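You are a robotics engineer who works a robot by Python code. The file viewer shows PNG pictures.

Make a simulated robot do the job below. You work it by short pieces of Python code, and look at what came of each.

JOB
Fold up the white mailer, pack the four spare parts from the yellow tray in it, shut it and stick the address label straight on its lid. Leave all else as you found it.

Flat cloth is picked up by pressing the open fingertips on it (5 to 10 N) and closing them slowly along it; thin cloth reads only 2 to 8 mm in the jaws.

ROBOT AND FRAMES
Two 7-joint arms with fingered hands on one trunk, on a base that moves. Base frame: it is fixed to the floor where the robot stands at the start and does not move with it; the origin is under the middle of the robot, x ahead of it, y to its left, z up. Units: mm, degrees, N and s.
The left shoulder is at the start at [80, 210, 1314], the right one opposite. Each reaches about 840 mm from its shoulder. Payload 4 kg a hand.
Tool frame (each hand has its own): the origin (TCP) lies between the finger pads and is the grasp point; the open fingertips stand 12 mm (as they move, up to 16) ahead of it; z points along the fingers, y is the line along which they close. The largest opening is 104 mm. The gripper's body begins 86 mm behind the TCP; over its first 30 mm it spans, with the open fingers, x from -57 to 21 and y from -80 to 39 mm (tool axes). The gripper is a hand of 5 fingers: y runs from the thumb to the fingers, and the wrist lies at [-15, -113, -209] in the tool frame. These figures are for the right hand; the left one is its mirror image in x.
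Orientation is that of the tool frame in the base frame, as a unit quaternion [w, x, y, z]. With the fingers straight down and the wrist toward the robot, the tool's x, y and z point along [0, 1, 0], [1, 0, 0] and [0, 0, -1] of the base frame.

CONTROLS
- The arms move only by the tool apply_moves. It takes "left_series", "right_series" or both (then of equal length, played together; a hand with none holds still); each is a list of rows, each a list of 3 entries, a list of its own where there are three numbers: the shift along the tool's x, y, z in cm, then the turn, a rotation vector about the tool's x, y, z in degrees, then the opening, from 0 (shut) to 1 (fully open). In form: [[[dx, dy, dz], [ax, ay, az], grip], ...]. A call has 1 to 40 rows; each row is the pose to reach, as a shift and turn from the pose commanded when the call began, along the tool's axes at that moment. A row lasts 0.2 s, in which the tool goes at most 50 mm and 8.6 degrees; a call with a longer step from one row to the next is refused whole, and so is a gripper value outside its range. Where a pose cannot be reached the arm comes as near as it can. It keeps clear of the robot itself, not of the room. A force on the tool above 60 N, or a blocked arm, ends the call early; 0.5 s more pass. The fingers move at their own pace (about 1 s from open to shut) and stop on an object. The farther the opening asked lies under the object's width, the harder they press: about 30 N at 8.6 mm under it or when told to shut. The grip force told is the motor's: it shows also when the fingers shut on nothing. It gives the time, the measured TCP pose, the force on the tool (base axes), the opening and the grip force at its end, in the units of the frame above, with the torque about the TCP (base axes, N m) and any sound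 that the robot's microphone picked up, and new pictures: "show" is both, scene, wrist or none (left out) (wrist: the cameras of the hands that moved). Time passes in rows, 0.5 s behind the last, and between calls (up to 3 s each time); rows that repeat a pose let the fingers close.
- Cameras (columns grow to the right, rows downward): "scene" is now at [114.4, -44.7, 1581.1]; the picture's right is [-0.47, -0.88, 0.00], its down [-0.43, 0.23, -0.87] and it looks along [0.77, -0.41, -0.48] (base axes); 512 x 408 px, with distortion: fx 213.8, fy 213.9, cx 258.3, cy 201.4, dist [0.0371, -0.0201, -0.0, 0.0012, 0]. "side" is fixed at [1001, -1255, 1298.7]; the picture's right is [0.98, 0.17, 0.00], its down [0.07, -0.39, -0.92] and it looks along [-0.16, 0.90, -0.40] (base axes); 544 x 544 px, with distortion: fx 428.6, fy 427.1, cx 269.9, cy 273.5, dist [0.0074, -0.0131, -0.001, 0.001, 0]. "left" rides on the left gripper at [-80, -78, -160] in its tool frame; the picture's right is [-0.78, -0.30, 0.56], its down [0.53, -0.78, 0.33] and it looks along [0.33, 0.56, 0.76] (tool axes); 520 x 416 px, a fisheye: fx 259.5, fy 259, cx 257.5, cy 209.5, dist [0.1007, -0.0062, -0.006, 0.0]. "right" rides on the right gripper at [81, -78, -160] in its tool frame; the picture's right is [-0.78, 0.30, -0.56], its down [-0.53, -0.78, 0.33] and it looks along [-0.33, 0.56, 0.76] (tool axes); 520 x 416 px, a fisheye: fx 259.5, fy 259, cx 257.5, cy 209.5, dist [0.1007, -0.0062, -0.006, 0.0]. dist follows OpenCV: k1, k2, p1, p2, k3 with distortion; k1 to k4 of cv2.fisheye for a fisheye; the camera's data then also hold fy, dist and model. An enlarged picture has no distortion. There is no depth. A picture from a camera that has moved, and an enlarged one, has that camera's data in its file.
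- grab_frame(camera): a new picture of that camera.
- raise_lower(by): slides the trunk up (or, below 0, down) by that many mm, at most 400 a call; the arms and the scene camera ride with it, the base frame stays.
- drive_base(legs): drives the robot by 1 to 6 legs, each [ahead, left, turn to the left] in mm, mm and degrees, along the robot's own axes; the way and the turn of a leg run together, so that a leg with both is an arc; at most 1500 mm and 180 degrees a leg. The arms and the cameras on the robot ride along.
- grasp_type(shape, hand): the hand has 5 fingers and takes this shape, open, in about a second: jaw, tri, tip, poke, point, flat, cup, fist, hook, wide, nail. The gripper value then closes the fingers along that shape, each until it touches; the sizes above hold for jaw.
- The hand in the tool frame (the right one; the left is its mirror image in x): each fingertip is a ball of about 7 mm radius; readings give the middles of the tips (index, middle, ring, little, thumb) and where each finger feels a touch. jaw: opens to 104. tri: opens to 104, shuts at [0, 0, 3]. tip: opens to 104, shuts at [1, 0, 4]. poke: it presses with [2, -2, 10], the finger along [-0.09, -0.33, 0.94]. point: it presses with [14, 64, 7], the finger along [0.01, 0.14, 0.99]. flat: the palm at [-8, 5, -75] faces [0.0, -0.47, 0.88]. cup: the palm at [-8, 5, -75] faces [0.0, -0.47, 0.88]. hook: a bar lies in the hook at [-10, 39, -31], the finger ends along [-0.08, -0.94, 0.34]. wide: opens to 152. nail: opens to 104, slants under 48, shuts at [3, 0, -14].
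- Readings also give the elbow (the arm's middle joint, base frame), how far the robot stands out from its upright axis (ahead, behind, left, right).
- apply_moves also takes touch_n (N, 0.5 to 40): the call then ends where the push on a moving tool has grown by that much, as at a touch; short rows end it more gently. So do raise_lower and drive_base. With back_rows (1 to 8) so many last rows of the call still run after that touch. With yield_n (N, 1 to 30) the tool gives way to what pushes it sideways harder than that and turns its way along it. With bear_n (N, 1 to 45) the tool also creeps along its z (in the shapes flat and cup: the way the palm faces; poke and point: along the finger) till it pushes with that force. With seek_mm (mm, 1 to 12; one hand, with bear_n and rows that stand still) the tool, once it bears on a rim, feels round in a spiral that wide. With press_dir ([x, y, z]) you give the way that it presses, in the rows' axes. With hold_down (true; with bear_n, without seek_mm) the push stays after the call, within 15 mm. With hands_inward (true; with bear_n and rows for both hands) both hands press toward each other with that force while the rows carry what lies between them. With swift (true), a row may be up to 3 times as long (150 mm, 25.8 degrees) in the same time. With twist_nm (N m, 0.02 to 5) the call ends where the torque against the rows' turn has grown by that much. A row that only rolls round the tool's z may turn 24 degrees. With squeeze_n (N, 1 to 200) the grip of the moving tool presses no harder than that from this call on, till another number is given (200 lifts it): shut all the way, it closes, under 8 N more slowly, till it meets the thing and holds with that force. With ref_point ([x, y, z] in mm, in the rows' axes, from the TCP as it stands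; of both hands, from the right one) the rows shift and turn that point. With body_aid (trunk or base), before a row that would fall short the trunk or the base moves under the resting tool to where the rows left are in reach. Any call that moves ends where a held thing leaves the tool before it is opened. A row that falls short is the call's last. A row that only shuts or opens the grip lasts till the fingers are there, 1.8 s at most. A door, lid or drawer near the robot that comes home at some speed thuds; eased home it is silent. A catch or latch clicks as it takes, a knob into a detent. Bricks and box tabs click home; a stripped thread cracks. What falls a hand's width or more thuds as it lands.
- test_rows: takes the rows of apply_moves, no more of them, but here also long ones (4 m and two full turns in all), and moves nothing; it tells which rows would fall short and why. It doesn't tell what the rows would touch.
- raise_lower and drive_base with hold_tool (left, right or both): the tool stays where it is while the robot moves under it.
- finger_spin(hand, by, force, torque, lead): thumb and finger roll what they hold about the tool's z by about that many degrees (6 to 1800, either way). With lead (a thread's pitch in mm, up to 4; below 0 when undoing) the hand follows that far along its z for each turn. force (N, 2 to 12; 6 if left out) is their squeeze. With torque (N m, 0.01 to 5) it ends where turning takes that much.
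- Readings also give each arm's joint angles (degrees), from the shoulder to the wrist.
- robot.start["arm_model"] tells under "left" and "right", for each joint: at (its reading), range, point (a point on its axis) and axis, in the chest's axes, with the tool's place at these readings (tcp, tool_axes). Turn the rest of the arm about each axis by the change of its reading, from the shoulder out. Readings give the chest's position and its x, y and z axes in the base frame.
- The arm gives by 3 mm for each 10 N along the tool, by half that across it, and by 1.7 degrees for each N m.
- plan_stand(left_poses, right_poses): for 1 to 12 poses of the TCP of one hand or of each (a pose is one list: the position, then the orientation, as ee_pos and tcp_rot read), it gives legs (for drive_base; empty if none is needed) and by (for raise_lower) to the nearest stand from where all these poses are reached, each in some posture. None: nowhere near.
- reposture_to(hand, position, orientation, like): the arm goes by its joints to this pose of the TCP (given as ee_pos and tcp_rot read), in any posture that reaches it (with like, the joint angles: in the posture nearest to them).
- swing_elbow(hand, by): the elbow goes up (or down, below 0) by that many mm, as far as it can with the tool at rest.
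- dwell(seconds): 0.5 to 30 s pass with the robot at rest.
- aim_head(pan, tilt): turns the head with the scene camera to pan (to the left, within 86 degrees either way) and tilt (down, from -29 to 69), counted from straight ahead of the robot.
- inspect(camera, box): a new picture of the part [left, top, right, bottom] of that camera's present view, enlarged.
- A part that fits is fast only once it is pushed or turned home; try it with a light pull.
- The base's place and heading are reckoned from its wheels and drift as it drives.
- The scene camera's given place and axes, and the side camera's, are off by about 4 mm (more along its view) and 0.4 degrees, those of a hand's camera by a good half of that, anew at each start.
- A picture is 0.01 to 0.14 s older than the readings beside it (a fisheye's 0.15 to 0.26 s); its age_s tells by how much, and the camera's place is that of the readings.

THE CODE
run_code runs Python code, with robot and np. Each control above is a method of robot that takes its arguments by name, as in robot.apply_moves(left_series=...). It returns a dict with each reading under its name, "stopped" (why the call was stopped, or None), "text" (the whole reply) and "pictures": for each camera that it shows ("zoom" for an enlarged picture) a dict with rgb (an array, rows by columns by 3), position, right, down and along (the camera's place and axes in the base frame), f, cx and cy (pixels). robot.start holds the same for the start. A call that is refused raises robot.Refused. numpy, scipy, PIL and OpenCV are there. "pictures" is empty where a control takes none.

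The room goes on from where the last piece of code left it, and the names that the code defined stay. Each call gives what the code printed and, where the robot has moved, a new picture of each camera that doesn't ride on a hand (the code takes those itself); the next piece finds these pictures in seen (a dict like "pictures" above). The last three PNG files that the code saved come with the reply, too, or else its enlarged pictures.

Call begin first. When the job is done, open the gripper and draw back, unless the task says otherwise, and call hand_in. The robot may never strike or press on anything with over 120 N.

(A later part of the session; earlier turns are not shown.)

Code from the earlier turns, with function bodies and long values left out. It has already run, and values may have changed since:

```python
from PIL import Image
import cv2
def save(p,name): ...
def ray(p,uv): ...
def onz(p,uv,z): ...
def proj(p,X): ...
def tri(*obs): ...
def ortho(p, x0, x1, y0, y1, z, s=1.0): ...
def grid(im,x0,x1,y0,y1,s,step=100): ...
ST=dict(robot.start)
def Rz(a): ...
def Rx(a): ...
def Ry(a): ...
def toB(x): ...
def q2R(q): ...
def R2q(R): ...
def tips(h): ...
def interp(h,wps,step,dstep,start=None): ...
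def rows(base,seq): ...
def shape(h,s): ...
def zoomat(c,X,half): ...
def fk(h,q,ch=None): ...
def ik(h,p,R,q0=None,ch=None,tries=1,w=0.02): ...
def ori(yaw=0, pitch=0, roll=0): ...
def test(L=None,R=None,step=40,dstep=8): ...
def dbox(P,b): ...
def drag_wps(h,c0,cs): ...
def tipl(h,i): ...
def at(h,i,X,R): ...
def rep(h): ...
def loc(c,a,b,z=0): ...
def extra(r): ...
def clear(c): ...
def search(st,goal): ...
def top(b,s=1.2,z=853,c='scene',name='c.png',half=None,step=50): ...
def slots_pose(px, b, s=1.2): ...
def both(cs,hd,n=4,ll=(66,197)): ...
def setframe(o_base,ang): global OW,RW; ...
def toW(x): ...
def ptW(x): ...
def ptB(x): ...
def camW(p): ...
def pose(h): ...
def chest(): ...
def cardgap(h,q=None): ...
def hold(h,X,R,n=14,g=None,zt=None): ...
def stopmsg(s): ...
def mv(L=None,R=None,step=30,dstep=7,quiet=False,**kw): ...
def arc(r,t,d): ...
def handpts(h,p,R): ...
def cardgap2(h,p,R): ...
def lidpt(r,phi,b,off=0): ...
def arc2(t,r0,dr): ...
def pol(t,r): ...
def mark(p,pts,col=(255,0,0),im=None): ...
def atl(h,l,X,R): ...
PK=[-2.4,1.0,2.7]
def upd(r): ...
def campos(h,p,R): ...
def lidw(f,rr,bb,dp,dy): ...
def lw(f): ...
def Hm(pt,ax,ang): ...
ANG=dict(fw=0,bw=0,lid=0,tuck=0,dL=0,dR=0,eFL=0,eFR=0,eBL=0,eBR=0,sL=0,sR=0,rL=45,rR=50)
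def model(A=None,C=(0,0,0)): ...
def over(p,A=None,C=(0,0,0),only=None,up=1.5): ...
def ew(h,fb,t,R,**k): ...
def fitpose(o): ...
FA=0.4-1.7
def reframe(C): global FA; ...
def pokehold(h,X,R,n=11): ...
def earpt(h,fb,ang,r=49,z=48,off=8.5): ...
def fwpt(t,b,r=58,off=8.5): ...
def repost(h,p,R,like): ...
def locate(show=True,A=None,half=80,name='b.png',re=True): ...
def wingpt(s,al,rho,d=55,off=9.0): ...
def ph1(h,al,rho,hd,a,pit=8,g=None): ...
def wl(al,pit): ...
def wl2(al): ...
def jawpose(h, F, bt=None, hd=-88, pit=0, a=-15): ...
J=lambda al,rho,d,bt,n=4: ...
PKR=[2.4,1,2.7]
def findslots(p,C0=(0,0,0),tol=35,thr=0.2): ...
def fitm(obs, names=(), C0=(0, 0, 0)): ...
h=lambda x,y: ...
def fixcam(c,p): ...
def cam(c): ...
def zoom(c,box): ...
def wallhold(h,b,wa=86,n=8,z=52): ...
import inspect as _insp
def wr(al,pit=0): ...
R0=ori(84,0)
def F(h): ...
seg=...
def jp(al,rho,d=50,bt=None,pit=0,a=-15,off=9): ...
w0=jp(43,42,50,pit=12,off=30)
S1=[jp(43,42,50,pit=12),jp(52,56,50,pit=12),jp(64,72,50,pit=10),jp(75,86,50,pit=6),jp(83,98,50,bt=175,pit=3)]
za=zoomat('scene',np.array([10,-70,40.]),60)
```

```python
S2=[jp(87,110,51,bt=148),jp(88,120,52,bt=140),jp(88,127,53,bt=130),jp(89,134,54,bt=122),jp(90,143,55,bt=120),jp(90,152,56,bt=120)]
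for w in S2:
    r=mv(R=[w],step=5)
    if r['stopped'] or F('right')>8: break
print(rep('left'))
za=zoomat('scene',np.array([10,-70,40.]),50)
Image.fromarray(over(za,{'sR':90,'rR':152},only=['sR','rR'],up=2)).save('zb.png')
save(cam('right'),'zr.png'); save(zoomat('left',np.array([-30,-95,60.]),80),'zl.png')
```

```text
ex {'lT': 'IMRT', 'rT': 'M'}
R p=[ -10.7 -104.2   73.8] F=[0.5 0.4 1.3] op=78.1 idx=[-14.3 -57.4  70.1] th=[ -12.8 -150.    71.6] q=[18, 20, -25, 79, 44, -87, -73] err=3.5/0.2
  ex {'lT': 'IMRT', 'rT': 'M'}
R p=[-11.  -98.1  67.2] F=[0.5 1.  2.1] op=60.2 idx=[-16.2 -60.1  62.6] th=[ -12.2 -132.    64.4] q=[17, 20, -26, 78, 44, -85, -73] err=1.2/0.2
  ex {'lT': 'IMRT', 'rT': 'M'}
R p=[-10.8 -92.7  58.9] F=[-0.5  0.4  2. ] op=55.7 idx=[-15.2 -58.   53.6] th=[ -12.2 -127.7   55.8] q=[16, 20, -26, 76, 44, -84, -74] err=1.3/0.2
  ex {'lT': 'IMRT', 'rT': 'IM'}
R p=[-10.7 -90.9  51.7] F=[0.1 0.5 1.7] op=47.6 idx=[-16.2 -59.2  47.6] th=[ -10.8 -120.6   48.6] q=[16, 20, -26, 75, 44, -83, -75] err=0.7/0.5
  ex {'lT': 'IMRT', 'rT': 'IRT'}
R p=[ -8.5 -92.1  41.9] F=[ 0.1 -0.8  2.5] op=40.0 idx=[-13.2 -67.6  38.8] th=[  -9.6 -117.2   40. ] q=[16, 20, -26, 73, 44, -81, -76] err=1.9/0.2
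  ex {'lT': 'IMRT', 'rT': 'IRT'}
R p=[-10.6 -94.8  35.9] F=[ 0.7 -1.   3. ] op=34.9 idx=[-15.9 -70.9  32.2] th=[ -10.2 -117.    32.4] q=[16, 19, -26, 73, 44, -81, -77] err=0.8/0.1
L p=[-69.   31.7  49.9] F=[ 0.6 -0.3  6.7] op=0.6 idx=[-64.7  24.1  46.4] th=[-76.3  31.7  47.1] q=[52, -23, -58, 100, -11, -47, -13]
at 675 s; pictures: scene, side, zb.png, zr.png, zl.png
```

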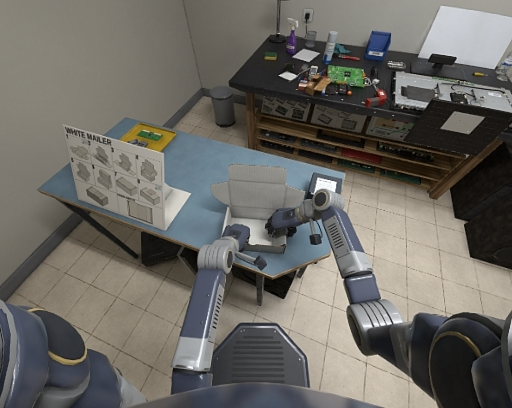

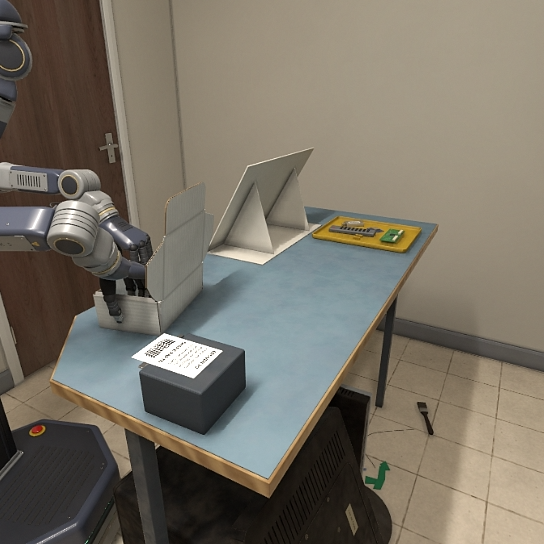

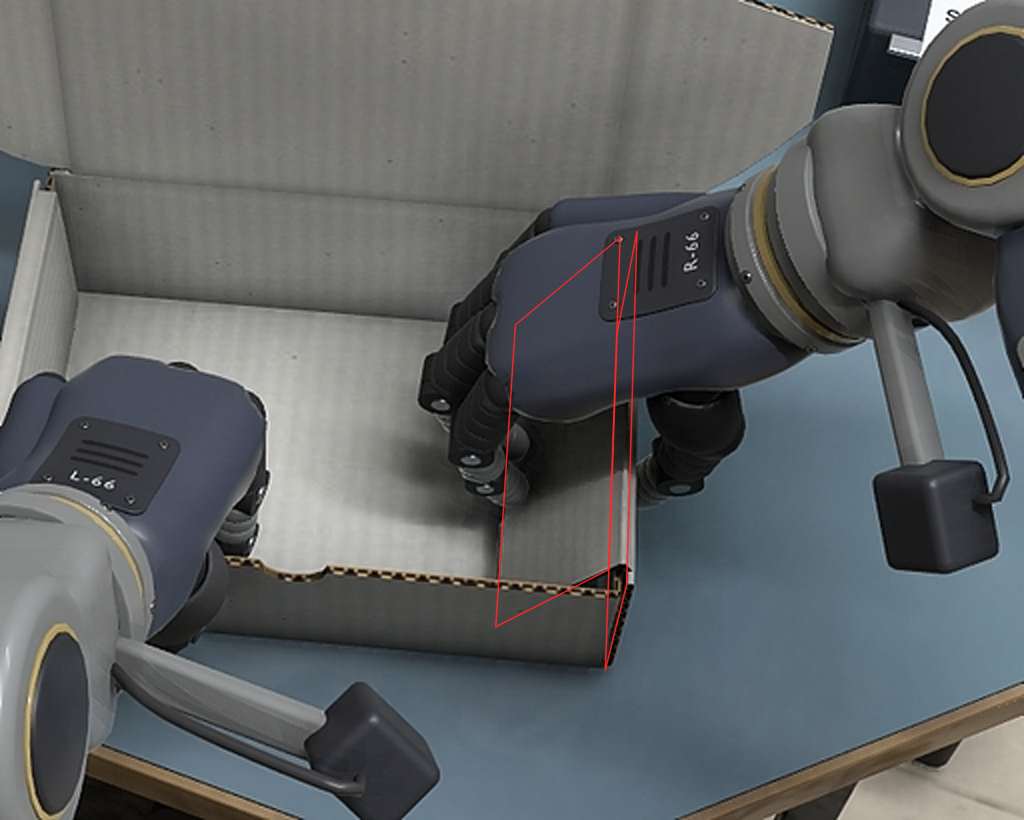

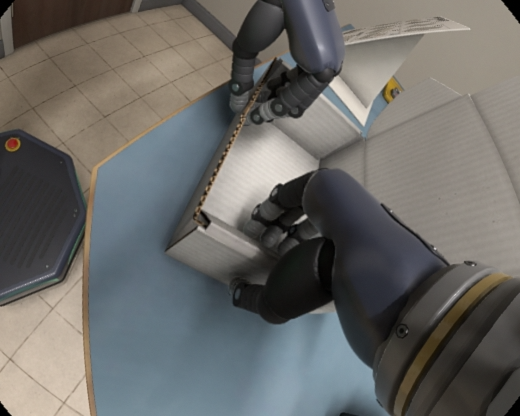

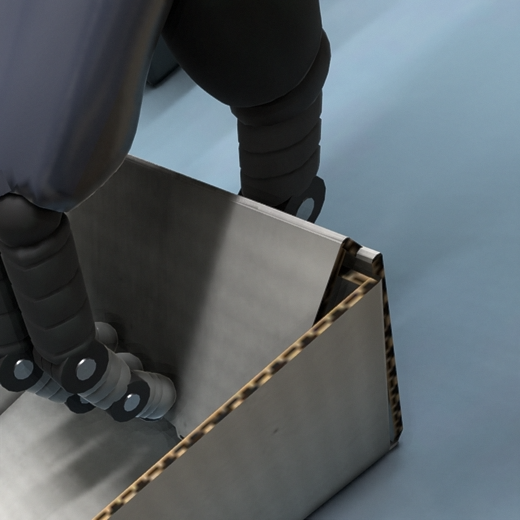

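```python
w=jp(90,160,56,bt=120); r=mv(R=[w],step=4)
Rj=w[1]
r=mv(R=[(np.array([w[0][0],-103,28.]),Rj,0.14,4)],squeeze_n=25)
r=mv(R=[(np.array([w[0][0],-106,26.]),Rj,0.05,3),(None,None,0,2),(None,None,0,3)],squeeze_n=25)
print(r.get('heard')); print(rep('left'))
za=zoomat('scene',np.array([10,-70,40.]),50)
Image.fromarray(over(za,{'sR':90,'rR':180},only=['sR','rR'],up=2)).save('zb.png')
save(cam('right'),'zr.png'); save(zoomat('left',np.array([-30,-95,60.]),70),'zl.png')
```

```text
ex {'lT': 'IMRT', 'rT': 'IT'}
R p=[-10.3 -96.8  32.6] F=[ 0.1 -1.   2.1] op=30.0 idx=[-16.6 -75.8  29.7] th=[ -10.4 -115.9   30.6] q=[16, 19, -26, 72, 44, -80, -78] err=2.0/0.3
  ex {'lT': 'IMRT', 'rT': 'IMRT'}
R p=[  -9.7 -104.3   27. ] F=[-2.8 -5.9  4.3] op=19.2 idx=[-15.3 -90.3  24.3] th=[ -11.7 -114.4   25.5] q=[17, 19, -25, 71, 44, -80, -79] err=1.6/0.3
  ex {'lT': 'IMRT', 'rT': 'IMRT'}
R p=[  -9.7 -106.    25.9] F=[-1.5 -4.4  4.9] op=16.8 idx=[-15.2 -92.9  22.9] th=[ -11.1 -114.2   25.6] q=[17, 20, -25, 71, 44, -81, -79] err=0.2/0.4
None
L p=[-68.9  31.7  49.9] F=[1.4 1.4 9.1] op=0.0 idx=[-64.7  24.4  47.7] th=[-76.5  32.2  47.3] q=[52, -23, -58, 100, -11, -47, -13]
at 679 s; pictures: scene, side, zb.png, zr.png, zl.png
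```

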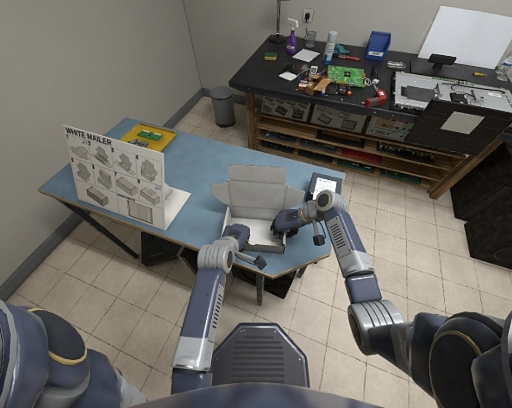

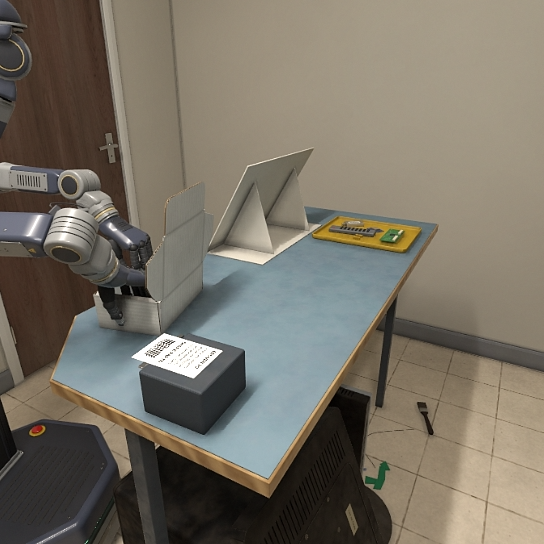

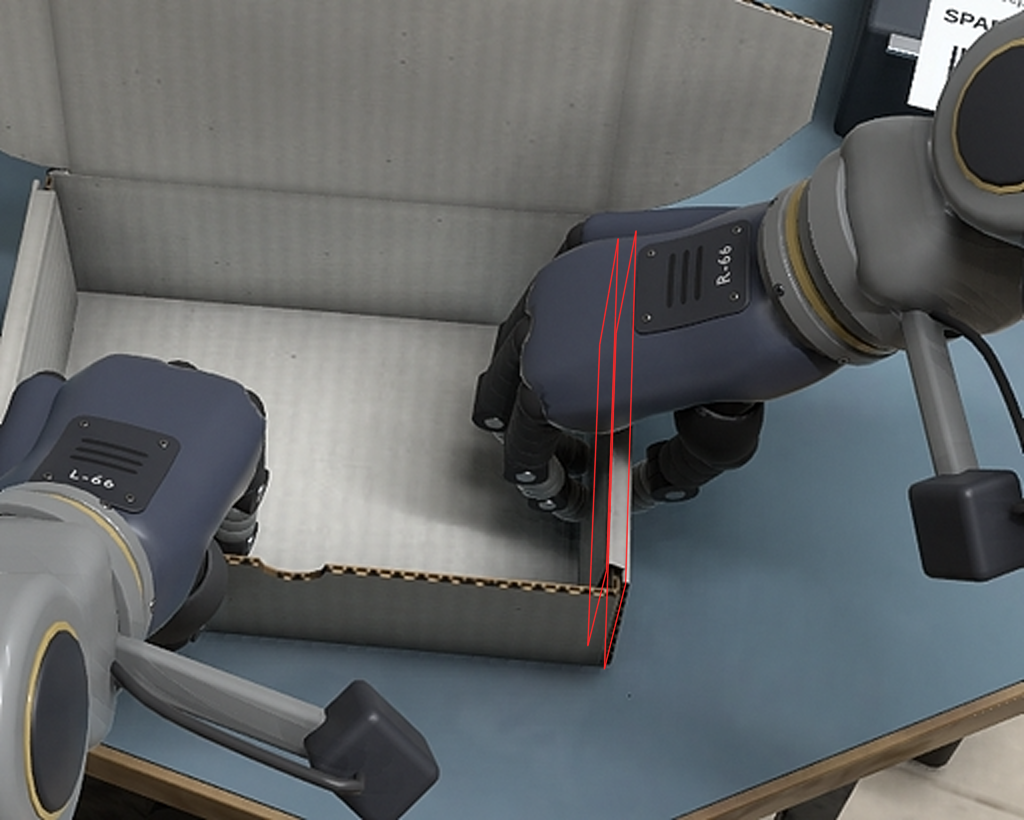

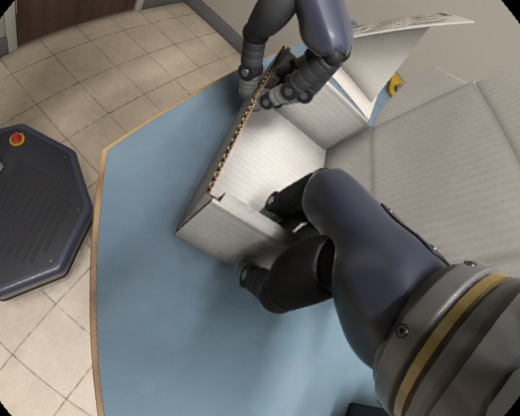

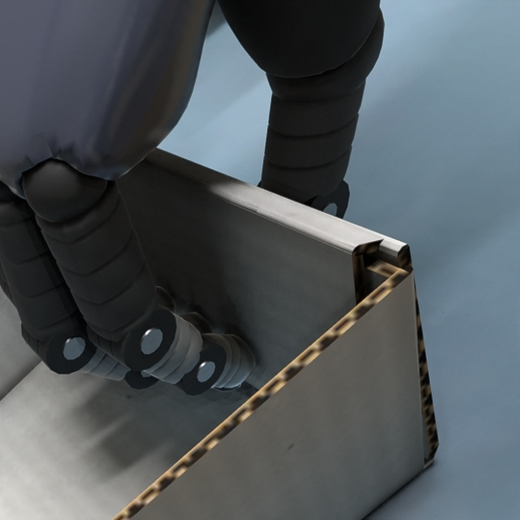

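```python
r=mv(R=[(None,None,0,6)],squeeze_n=8,bear_n=4,hold_down=True); print(r.get('heard'))
p,Rl=pose('left')
mv(L=[(p+[0,0,1],Rl,0.35,4),(p+[-5,0,75],Rl,0.35)],step=15)
RP=ori(-35,50)
print(PK,PKR)
T0=atl('left',PK,np.array([-70,-80,125.]),RP); print(T0[0]); print(cardgap2('left',T0[0],RP))
test(L=[T0,atl('left',PK,np.array([-52,-101,80.]),RP)])
```

```text
ex {'lT': 'IMRT', 'rT': 'IMRLT'}
R p=[  -8.9 -104.3   26.7] F=[-0.4  0.9  3.6] op=16.1 idx=[-14.8 -92.1  23.7] th=[  -7.8 -115.7   24. ] q=[17, 19, -25, 71, 44, -80, -79] err=2.0/0.1
None
  ex {'rT': 'IMRLT'}
L p=[-74.4  32.1 118.8] F=[ 0.   0.  -0.1] op=36.3 idx=[-51.4  21.4 116.8] th=[-99.5  36.6 114.6] q=[54, -22, -66, 113, -14, -62, -11] err=6.2/0.4
[-2.4, 1.0, 2.7] [2.4, 1, 2.7]
[-70.8 -76.5 126. ]
329.0
every row is in reach
left fingertips at the last pose, as now bent (base frame): [[558.0, -580.0, 949.0], [568.0, -567.0, 949.0], [577.0, -552.0, 952.0], [580.0, -536.0, 960.0], [535.0, -553.0, 911.0]]
at 684 s; pictures: scene, side
```

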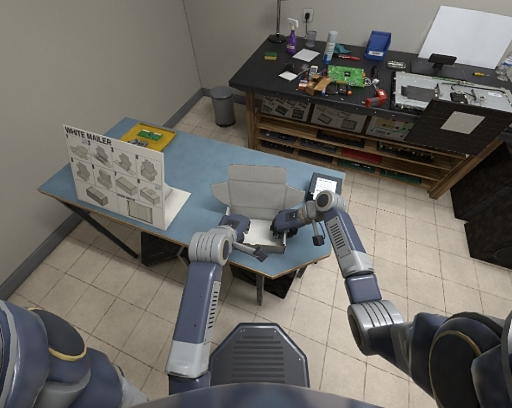

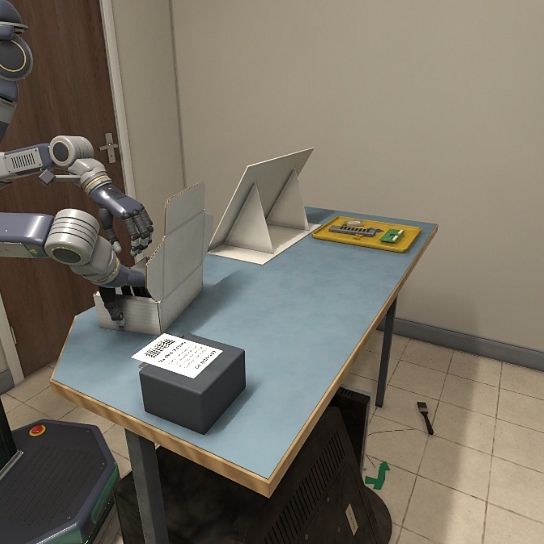

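```python
shape('left','poke')
mv(L=[atl('left',PK,np.array([-85,-20,135.]),RP),atl('left',PK,np.array([-58,-98,102.]),RP)],step=25)
print(tips('left').round(1)); print(rep('right'))
za=zoomat('scene',np.array([-10,-80,60.]),45)
Image.fromarray(over(za,{'sR':90,'rR':180},only=['sR','rR','fw'],up=2)).save('zb.png')
save(zoomat('right',np.array([-50,-104,76.]),70),'zr.png'); save(zoomat('left',np.array([-50,-104,76.]),70),'zl.png')
```

```text
ex {'rT': 'IMRT'}
L p=[-57.4 -94.7 104.8] F=[-0.3  0.8  0.4] op=0.0 idx=[-55.5 -98.6 103.5] th=[-88.1 -80.8 128.9] q=[13, -18, -34, 86, 120, -24, -134] err=2.3/0.4
[[-55.5 -98.6 103.5]
 [-83.7 -65.  132.1]
 [-80.5 -47.9 134. ]
 [-80.1 -33.4 138. ]
 [-88.1 -80.8 128.9]]
R p=[  -9.5 -104.6   25.9] F=[-1.3 -2.1  3.1] op=11.5 idx=[-14.7 -92.7  23. ] th=[  -9.6 -114.5   23.5] q=[17, 20, -25, 71, 44, -80, -79]
at 689 s; pictures: scene, side, zb.png, zr.png, zl.png
```

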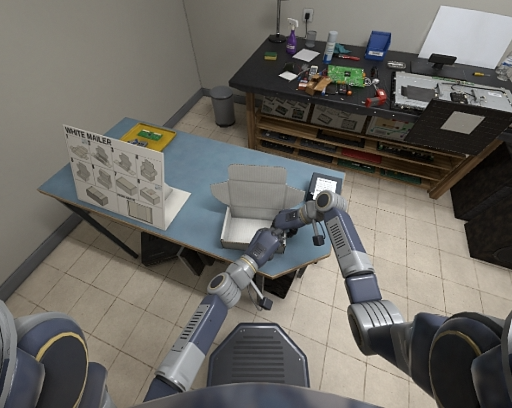

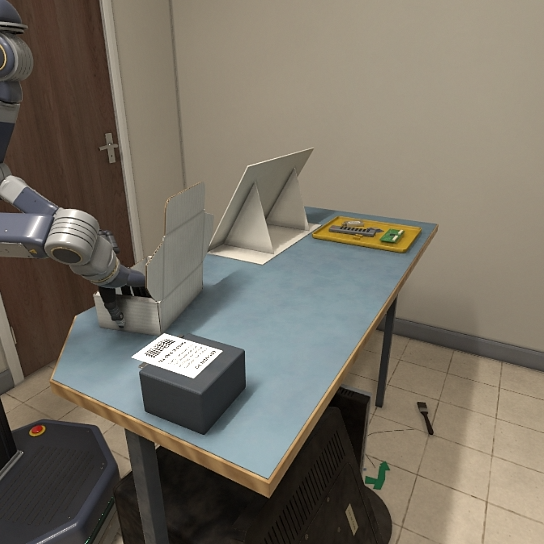

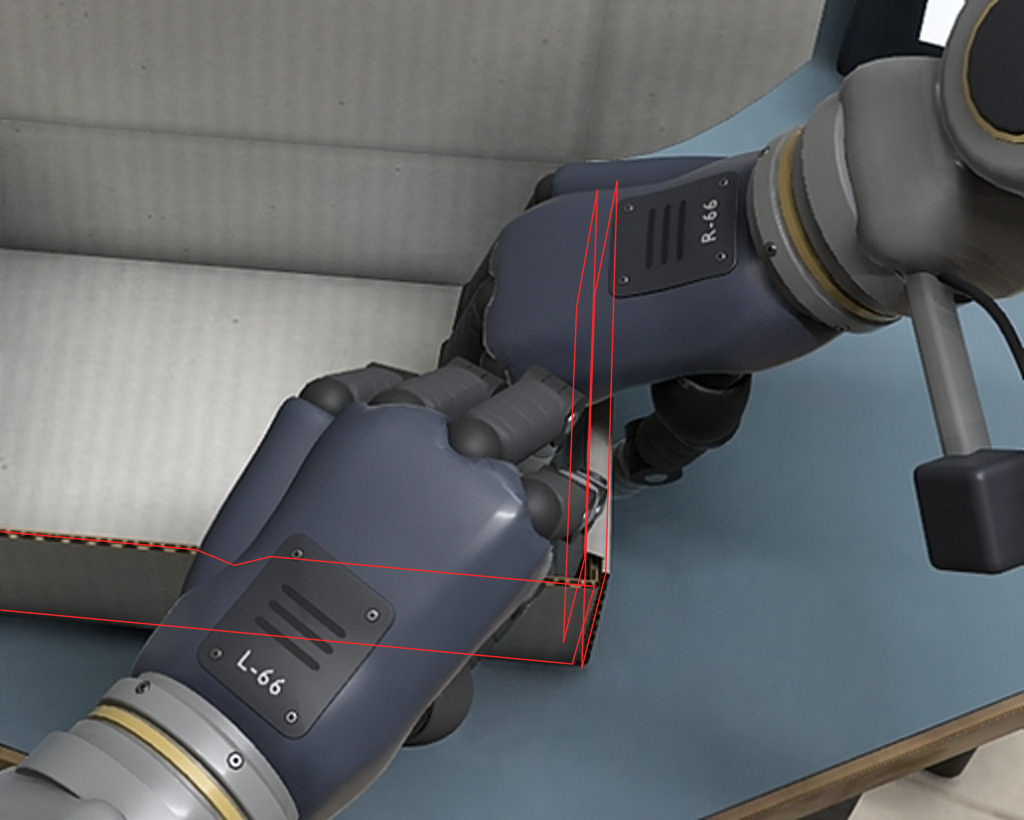

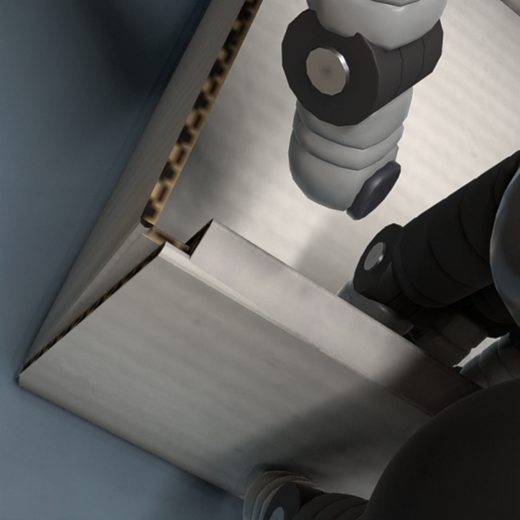

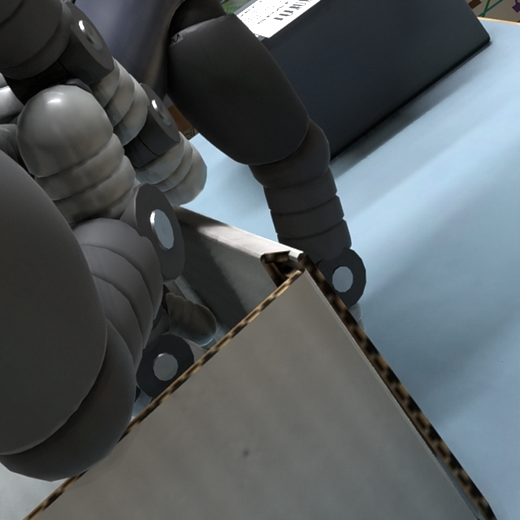

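```python
mv(L=[atl('left',PK,np.array([-55,-102,95.]),RP)],step=5,touch_n=3)
r=mv(L=[atl('left',PK,np.array([-55,-102,76.]),RP)],step=2.5,touch_n=3)
print(rep('right')); print(r.get('heard'))
zr_=zoomat('right',np.array([-50,-104,76.]),60); zl_=zoomat('left',np.array([-50,-104,76.]),60)
save(zr_,'zr.png'); save(zl_,'zl.png')
```

```text
ex {'rT': 'IMT'}
L p=[-56.5 -98.3  95.3] F=[ 0.4 -0.1  0.5] op=0.0 idx=[ -54.6 -102.3   94. ] th=[-87.4 -84.4 119.1] q=[14, -17, -35, 83, 126, -25, -140] err=1.0/0.3
  ex {'lT': 'I', 'rT': 'IMRT'}
  STOP stopped in row 7 (left hand): the force on the tool changed by as much as was asked of 8
L p=[-55.7 -99.8  86.3] F=[-0.4 -0.   1.6] op=0.0 idx=[ -53.8 -103.7   85. ] th=[-86.5 -85.9 110.2] q=[16, -17, -36, 81, 126, -26, -141] err=9.4/0.3
R p=[  -8.8 -105.6   25.5] F=[-1.  -1.5  2.8] op=11.2 idx=[-14.5 -95.5  22.5] th=[  -8.9 -115.3   24.1] q=[17, 20, -25, 70, 44, -80, -79]
None
at 692 s; pictures: scene, side, zr.png, zl.png
```

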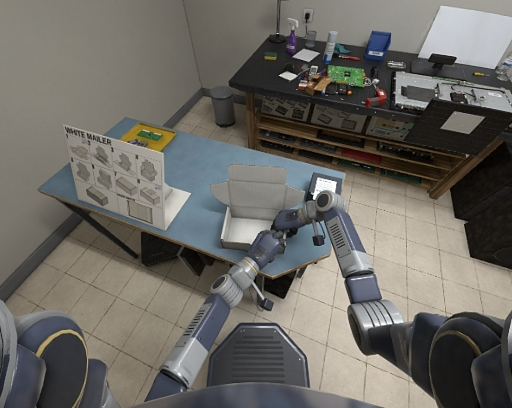

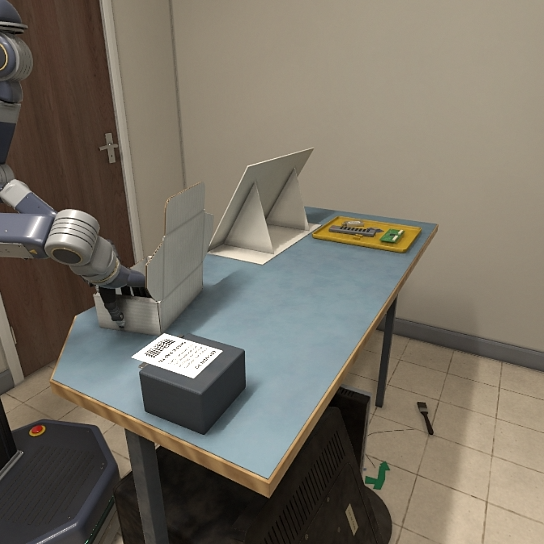

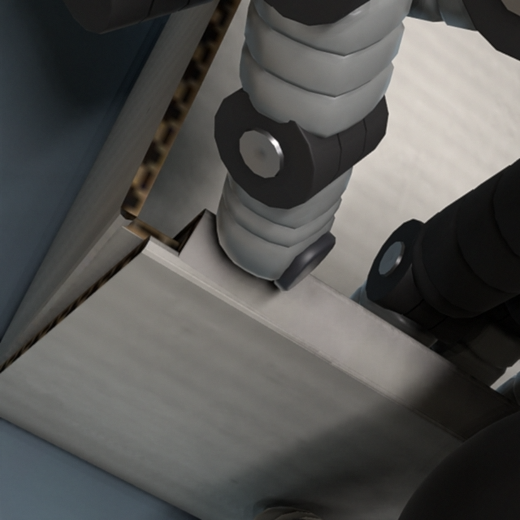

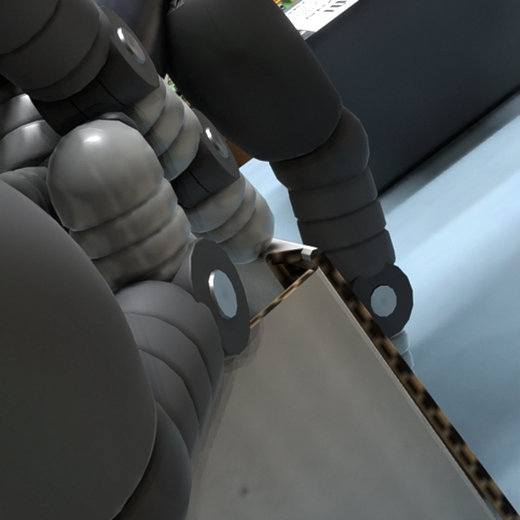

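```python
pd=list(RP.T@np.array([0,0,-1.]))
r=mv(L=[(None,None,None,6)],bear_n=14,press_dir=pd); print(r.get('heard')); print(rep('right'))
if not r.get('heard'):
    r=mv(L=[(None,None,None,6)],bear_n=22,press_dir=pd); print(r.get('heard')); print(rep('right'))
zr_=zoomat('right',np.array([-50,-104,76.]),60); zl_=zoomat('left',np.array([-50,-104,76.]),60)
save(zr_,'zr.png'); save(zl_,'zl.png')
```

```text
ex {'lT': 'I', 'rT': 'IMRT'}
L p=[-56.7 -99.1  79.3] F=[-3.3  3.  12.7] op=0.0 idx=[ -54.3 -103.9   79.7] th=[-87.7 -84.9 102.7] q=[18, -17, -37, 79, 128, -28, -143] err=7.1/0.8
None
R p=[  -8.7 -106.4   25.7] F=[ 1.4 -4.4  2.7] op=10.2 idx=[-14.4 -96.3  22.7] th=[  -7.4 -116.7   23.5] q=[17, 20, -25, 70, 44, -80, -79]
  ex {'lT': 'I', 'rT': 'IMRT', 'heard': 'click, click'}
L p=[-58.  -98.5  76.7] F=[-0.7  1.2 18.5] op=0.0 idx=[ -53.4 -106.8   79.2] th=[-89.2 -84.1  99.7] q=[19, -16, -38, 77, 130, -30, -145] err=3.0/0.7
click, click
R p=[  -8.7 -106.8   22.8] F=[ 0.9 -4.8  2.7] op=9.6 idx=[-14.3 -96.7  19.8] th=[  -7.8 -118.4   20.4] q=[17, 20, -25, 70, 44, -80, -80]
at 695 s; pictures: scene, side, zr.png, zl.png
```

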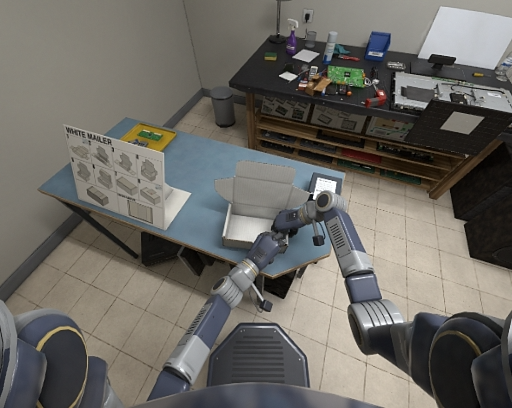

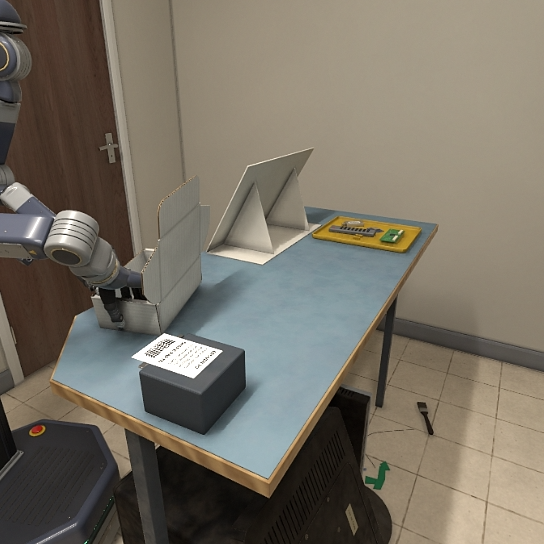

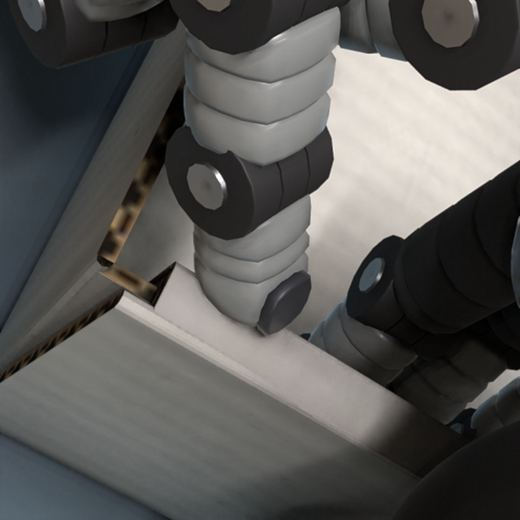

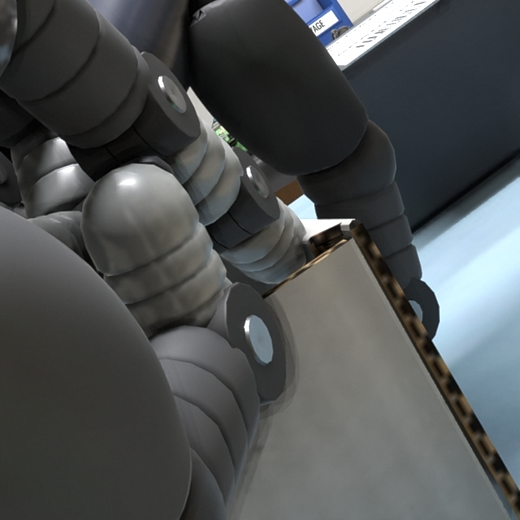

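```python
p,_=pose('left')
mv(L=[(p+[-2,0,12],RP,None),(p+[-25,10,45],RP,None),(p+[-60,120,70],ori(-20,35),None)],step=20)
p,Rr=pose('right')
mv(R=[(p+[0,0,2],Rr,0.3,4),(p+[0,0,80],Rr,0.35)],step=15,squeeze_n=200)
p,Rr=pose('right')
mv(R=[(p+[-90,-110,20],ori(45,15),0.35)],step=25)
ANG.update(sR=90,rR=180,eFR=90,eBR=90)
za=zoomat('scene',np.array([10,0,60.]),70)
Image.fromarray(cv2.resize(np.ascontiguousarray(za['rgb']),None,fx=2,fy=2,interpolation=cv2.INTER_CUBIC)).save('za.png')
save(zoomat('side',np.array([0,0,90.]),90),'zs.png')
```

```text
ex {'rT': 'IMRT'}
L p=[-115.9   18.8  137.9] F=[ 0.5 -0.4 -0.3] op=0.0 idx=[-115.6   16.5  135. ] th=[-141.7   21.   170.2] q=[10, -39, -19, 115, 51, -19, -68] err=9.4/1.6
R p=[ -10.  -105.1  100.9] F=[ 0.  -0.4  0.2] op=37.9 idx=[-14.7 -80.1  97. ] th=[ -10.5 -130.5   98.6] q=[17, 22, -24, 82, 44, -91, -70] err=2.8/0.2
R p=[ -99.8 -215.   122.3] F=[0.2 0.5 0.6] op=37.9 idx=[ -86.  -193.5  125.1] th=[-116.4 -232.2  113.3] q=[38, -18, -5, 116, 48, -81, -74] err=1.4/0.4
at 703 s; pictures: scene, side, za.png, zs.png
```

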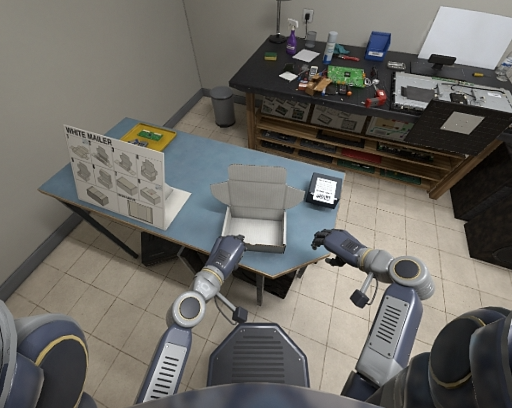

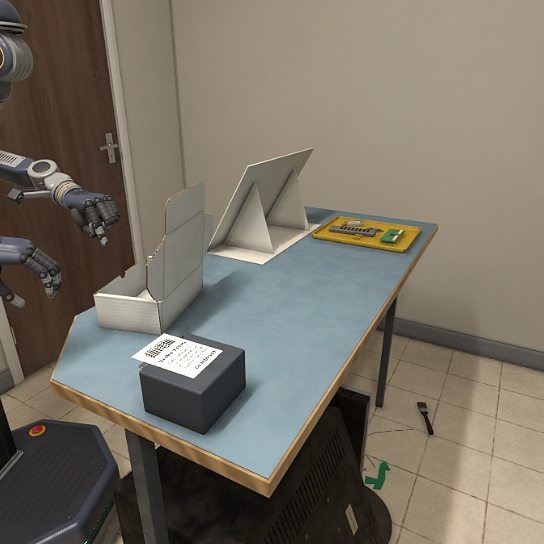

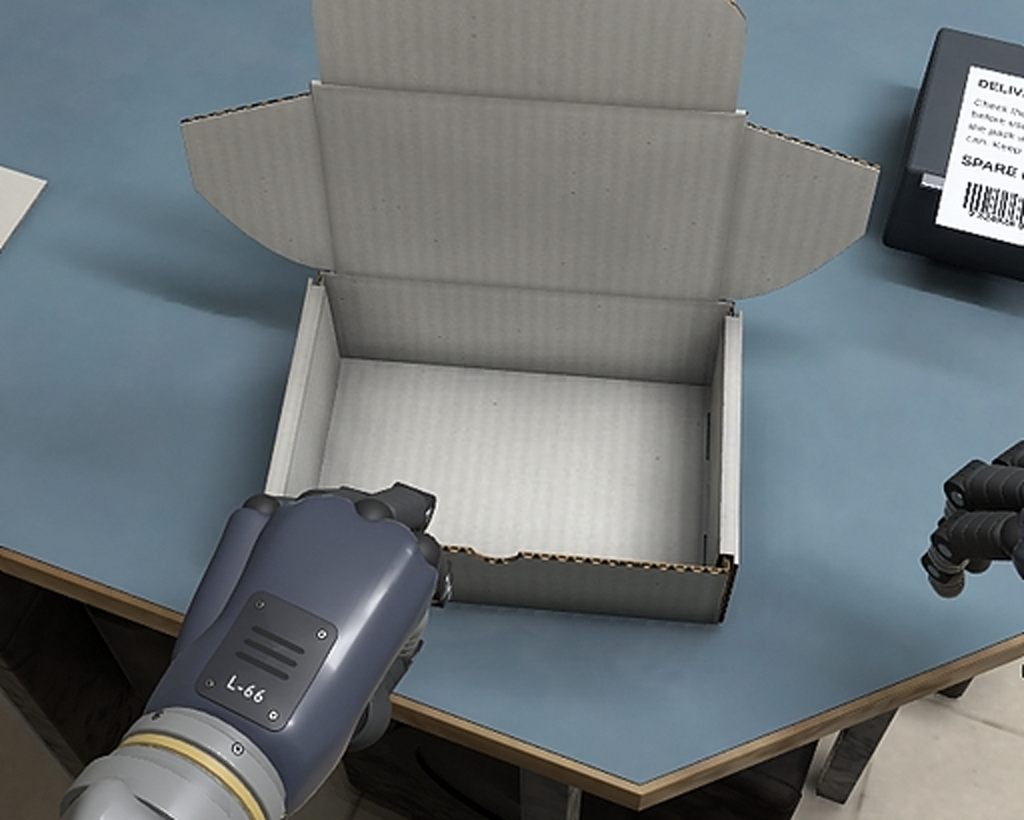

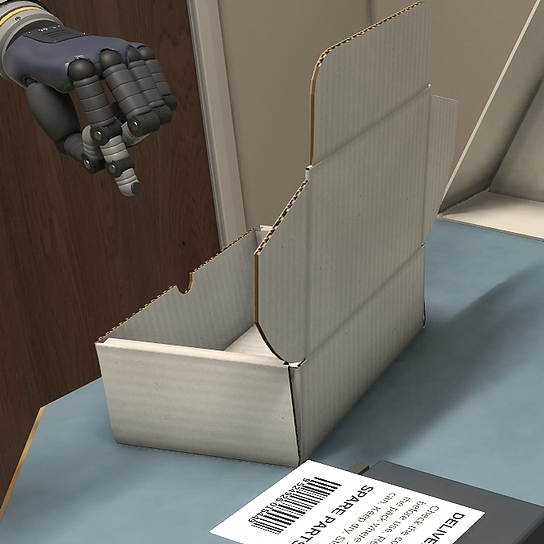

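```python
Image.fromarray(over(za,{},C=(1,0,0.5),up=2)).save('zb.png')
print(ST['robot x, y, heading'],ST['stands out'],ST['trunk travel left (down, up)'])
r=upd(robot.aim_head(pan=70,tilt=42))
p=cam('scene'); Image.fromarray(cv2.resize(np.ascontiguousarray(p['rgb']),None,fx=2,fy=2,interpolation=cv2.INTER_CUBIC)).save('za.png')
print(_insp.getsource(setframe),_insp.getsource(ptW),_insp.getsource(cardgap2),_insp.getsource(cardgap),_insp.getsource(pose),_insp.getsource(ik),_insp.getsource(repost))
print(FA, ptB([0,0,0]))
```

```text
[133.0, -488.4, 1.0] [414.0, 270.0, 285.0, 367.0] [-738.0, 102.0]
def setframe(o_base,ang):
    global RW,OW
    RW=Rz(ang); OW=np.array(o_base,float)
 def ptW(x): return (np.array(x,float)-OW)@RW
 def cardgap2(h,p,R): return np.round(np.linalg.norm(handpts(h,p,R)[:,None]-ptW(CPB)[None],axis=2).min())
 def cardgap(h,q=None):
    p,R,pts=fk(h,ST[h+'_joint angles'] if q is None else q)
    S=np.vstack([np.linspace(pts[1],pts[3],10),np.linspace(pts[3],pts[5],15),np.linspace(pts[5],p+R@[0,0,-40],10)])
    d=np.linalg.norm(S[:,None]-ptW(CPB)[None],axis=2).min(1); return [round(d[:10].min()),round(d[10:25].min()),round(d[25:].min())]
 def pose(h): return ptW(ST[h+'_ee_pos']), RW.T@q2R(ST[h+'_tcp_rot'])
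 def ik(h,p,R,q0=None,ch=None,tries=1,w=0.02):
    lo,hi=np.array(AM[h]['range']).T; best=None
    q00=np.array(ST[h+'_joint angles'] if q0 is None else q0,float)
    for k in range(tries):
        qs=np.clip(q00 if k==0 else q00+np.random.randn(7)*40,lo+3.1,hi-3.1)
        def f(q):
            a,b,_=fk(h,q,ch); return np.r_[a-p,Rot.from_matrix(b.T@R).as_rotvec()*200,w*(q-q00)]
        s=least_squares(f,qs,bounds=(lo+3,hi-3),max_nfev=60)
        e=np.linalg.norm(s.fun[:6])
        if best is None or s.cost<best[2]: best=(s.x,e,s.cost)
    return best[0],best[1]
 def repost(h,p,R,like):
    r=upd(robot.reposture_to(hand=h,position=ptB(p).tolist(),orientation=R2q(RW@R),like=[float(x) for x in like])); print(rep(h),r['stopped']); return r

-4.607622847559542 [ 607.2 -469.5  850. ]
at 705 s; pictures: scene, side, zb.png, za.png
```

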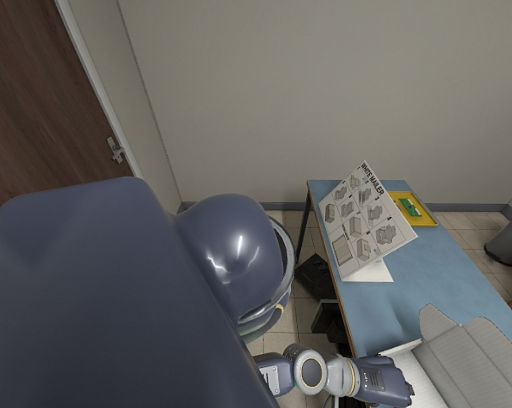

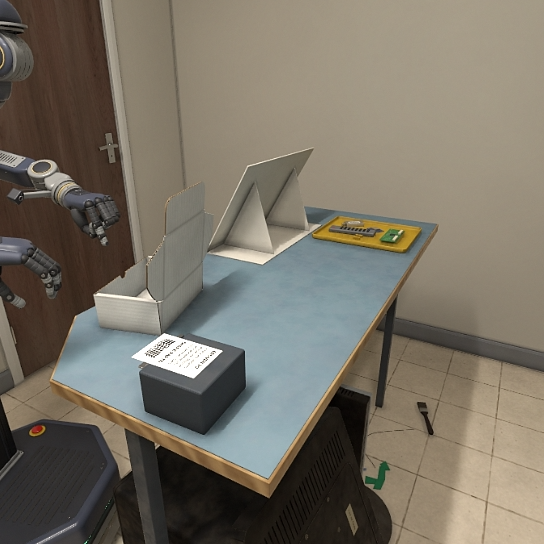

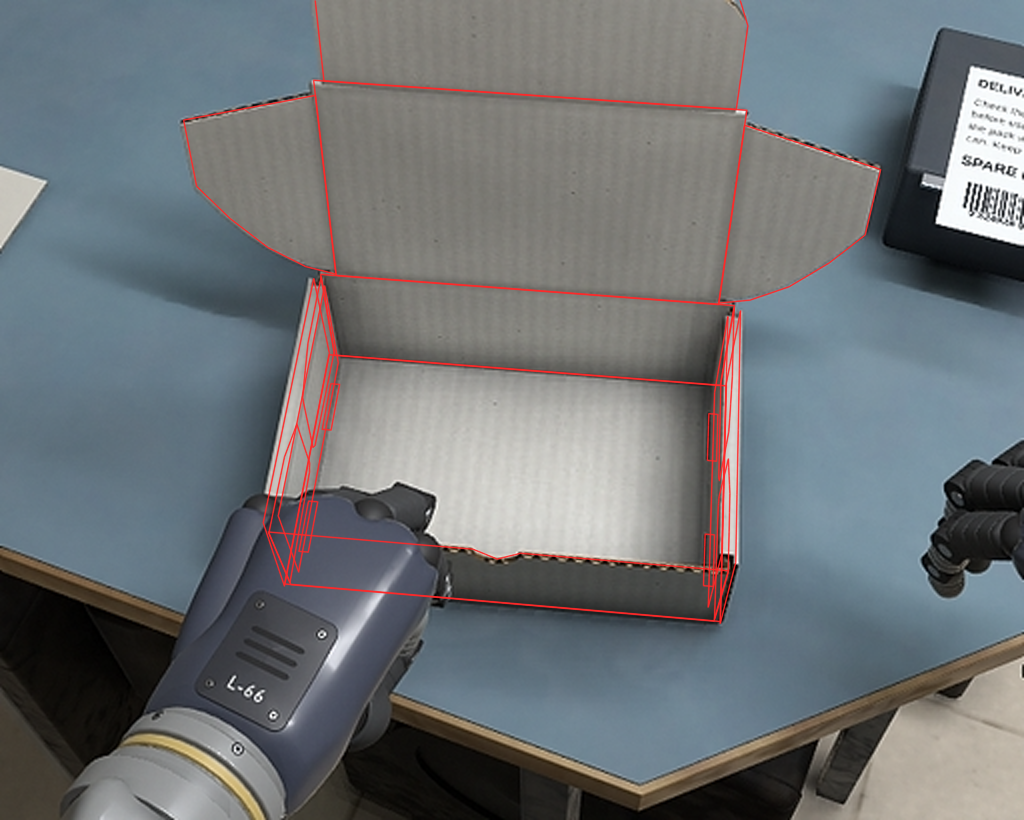

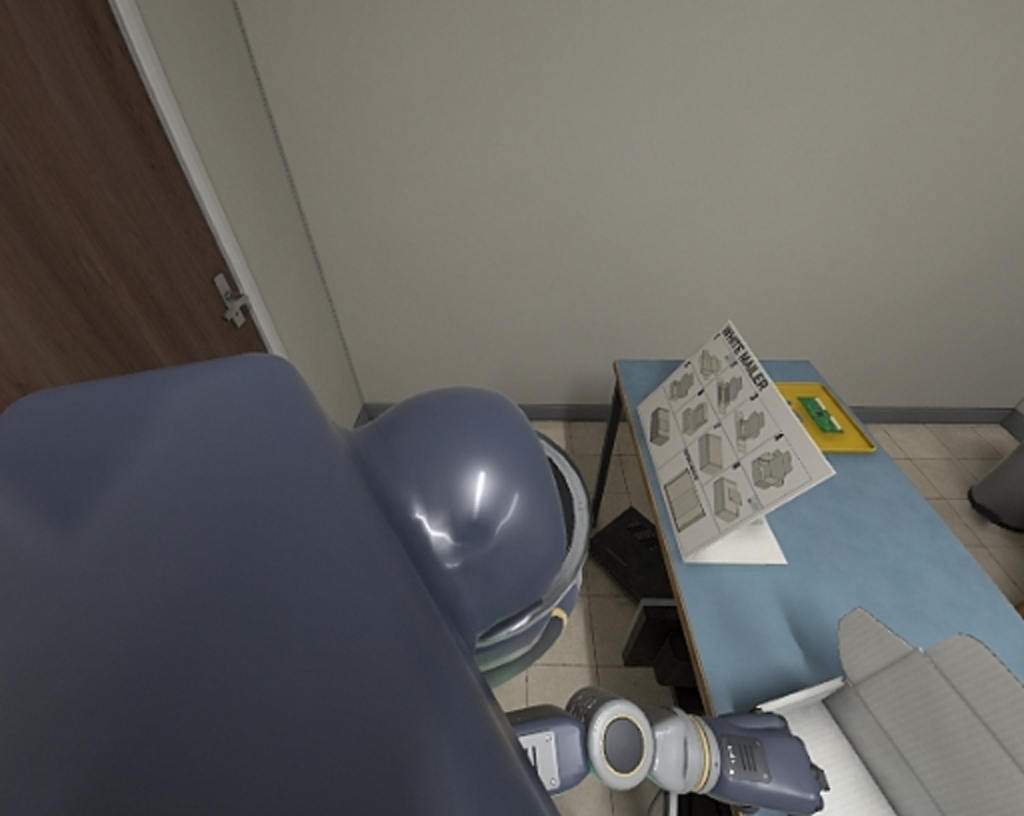

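```python
reframe((1,0,0.5))
BOX_O=ptB([0,0,0]).copy(); BOX_A=FA
def tabframe():
    global FA
    FA=-19.2; setframe([0,0,0],FA)
def boxframe():
    global FA
    FA=BOX_A; setframe(BOX_O,FA)
tabframe()
print('box in table frame',ptW(BOX_O),BOX_A+19.2)
p=cam('scene')
for nm,uv in dict(corner=(366,420),wall1=(560,421),wall2=(950,423),leg=(594,527),th1=(590,541),th2=(633,508),th3=(625,660),th4=(638,601)).items():
    print(nm,onz(p,np.array(uv)/2,0).round())
for nm,uv in dict(tl=(616,361),tr=(808,361),tray1=(875,450),tray2=(822,384),pcb=(820,413)).items():
    print(nm,onz(p,np.array(uv)/2,852).round())
r=upd(robot.aim_head(pan=45,tilt=40))
save(zoomat('scene',np.array([690,290,990.]),50),'za.png')
save(zoomat('side',np.array([980,520,860.]),60),'zs.png')
```

```text
box in table frame [ 728.9 -243.5  850. ] 15.092377152440458
corner [-501. 1321.    0.]
wall1 [ 541. 1319.   -0.]
wall2 [2578. 1318.    0.]
leg [640. 679.   0.]
th1 [615. 614.   0.]
th2 [823. 775.   0.]
th3 [677. 180.   0.]
th4 [762. 374.   0.]
tl [607. 705. 852.]
tr [1164.  706.  852.]
tray1 [1146.  360.  852.]
tray2 [1149.  600.  852.]
pcb [1085.  484.  852.]
at 706 s; pictures: scene, side, za.png, zs.png
```

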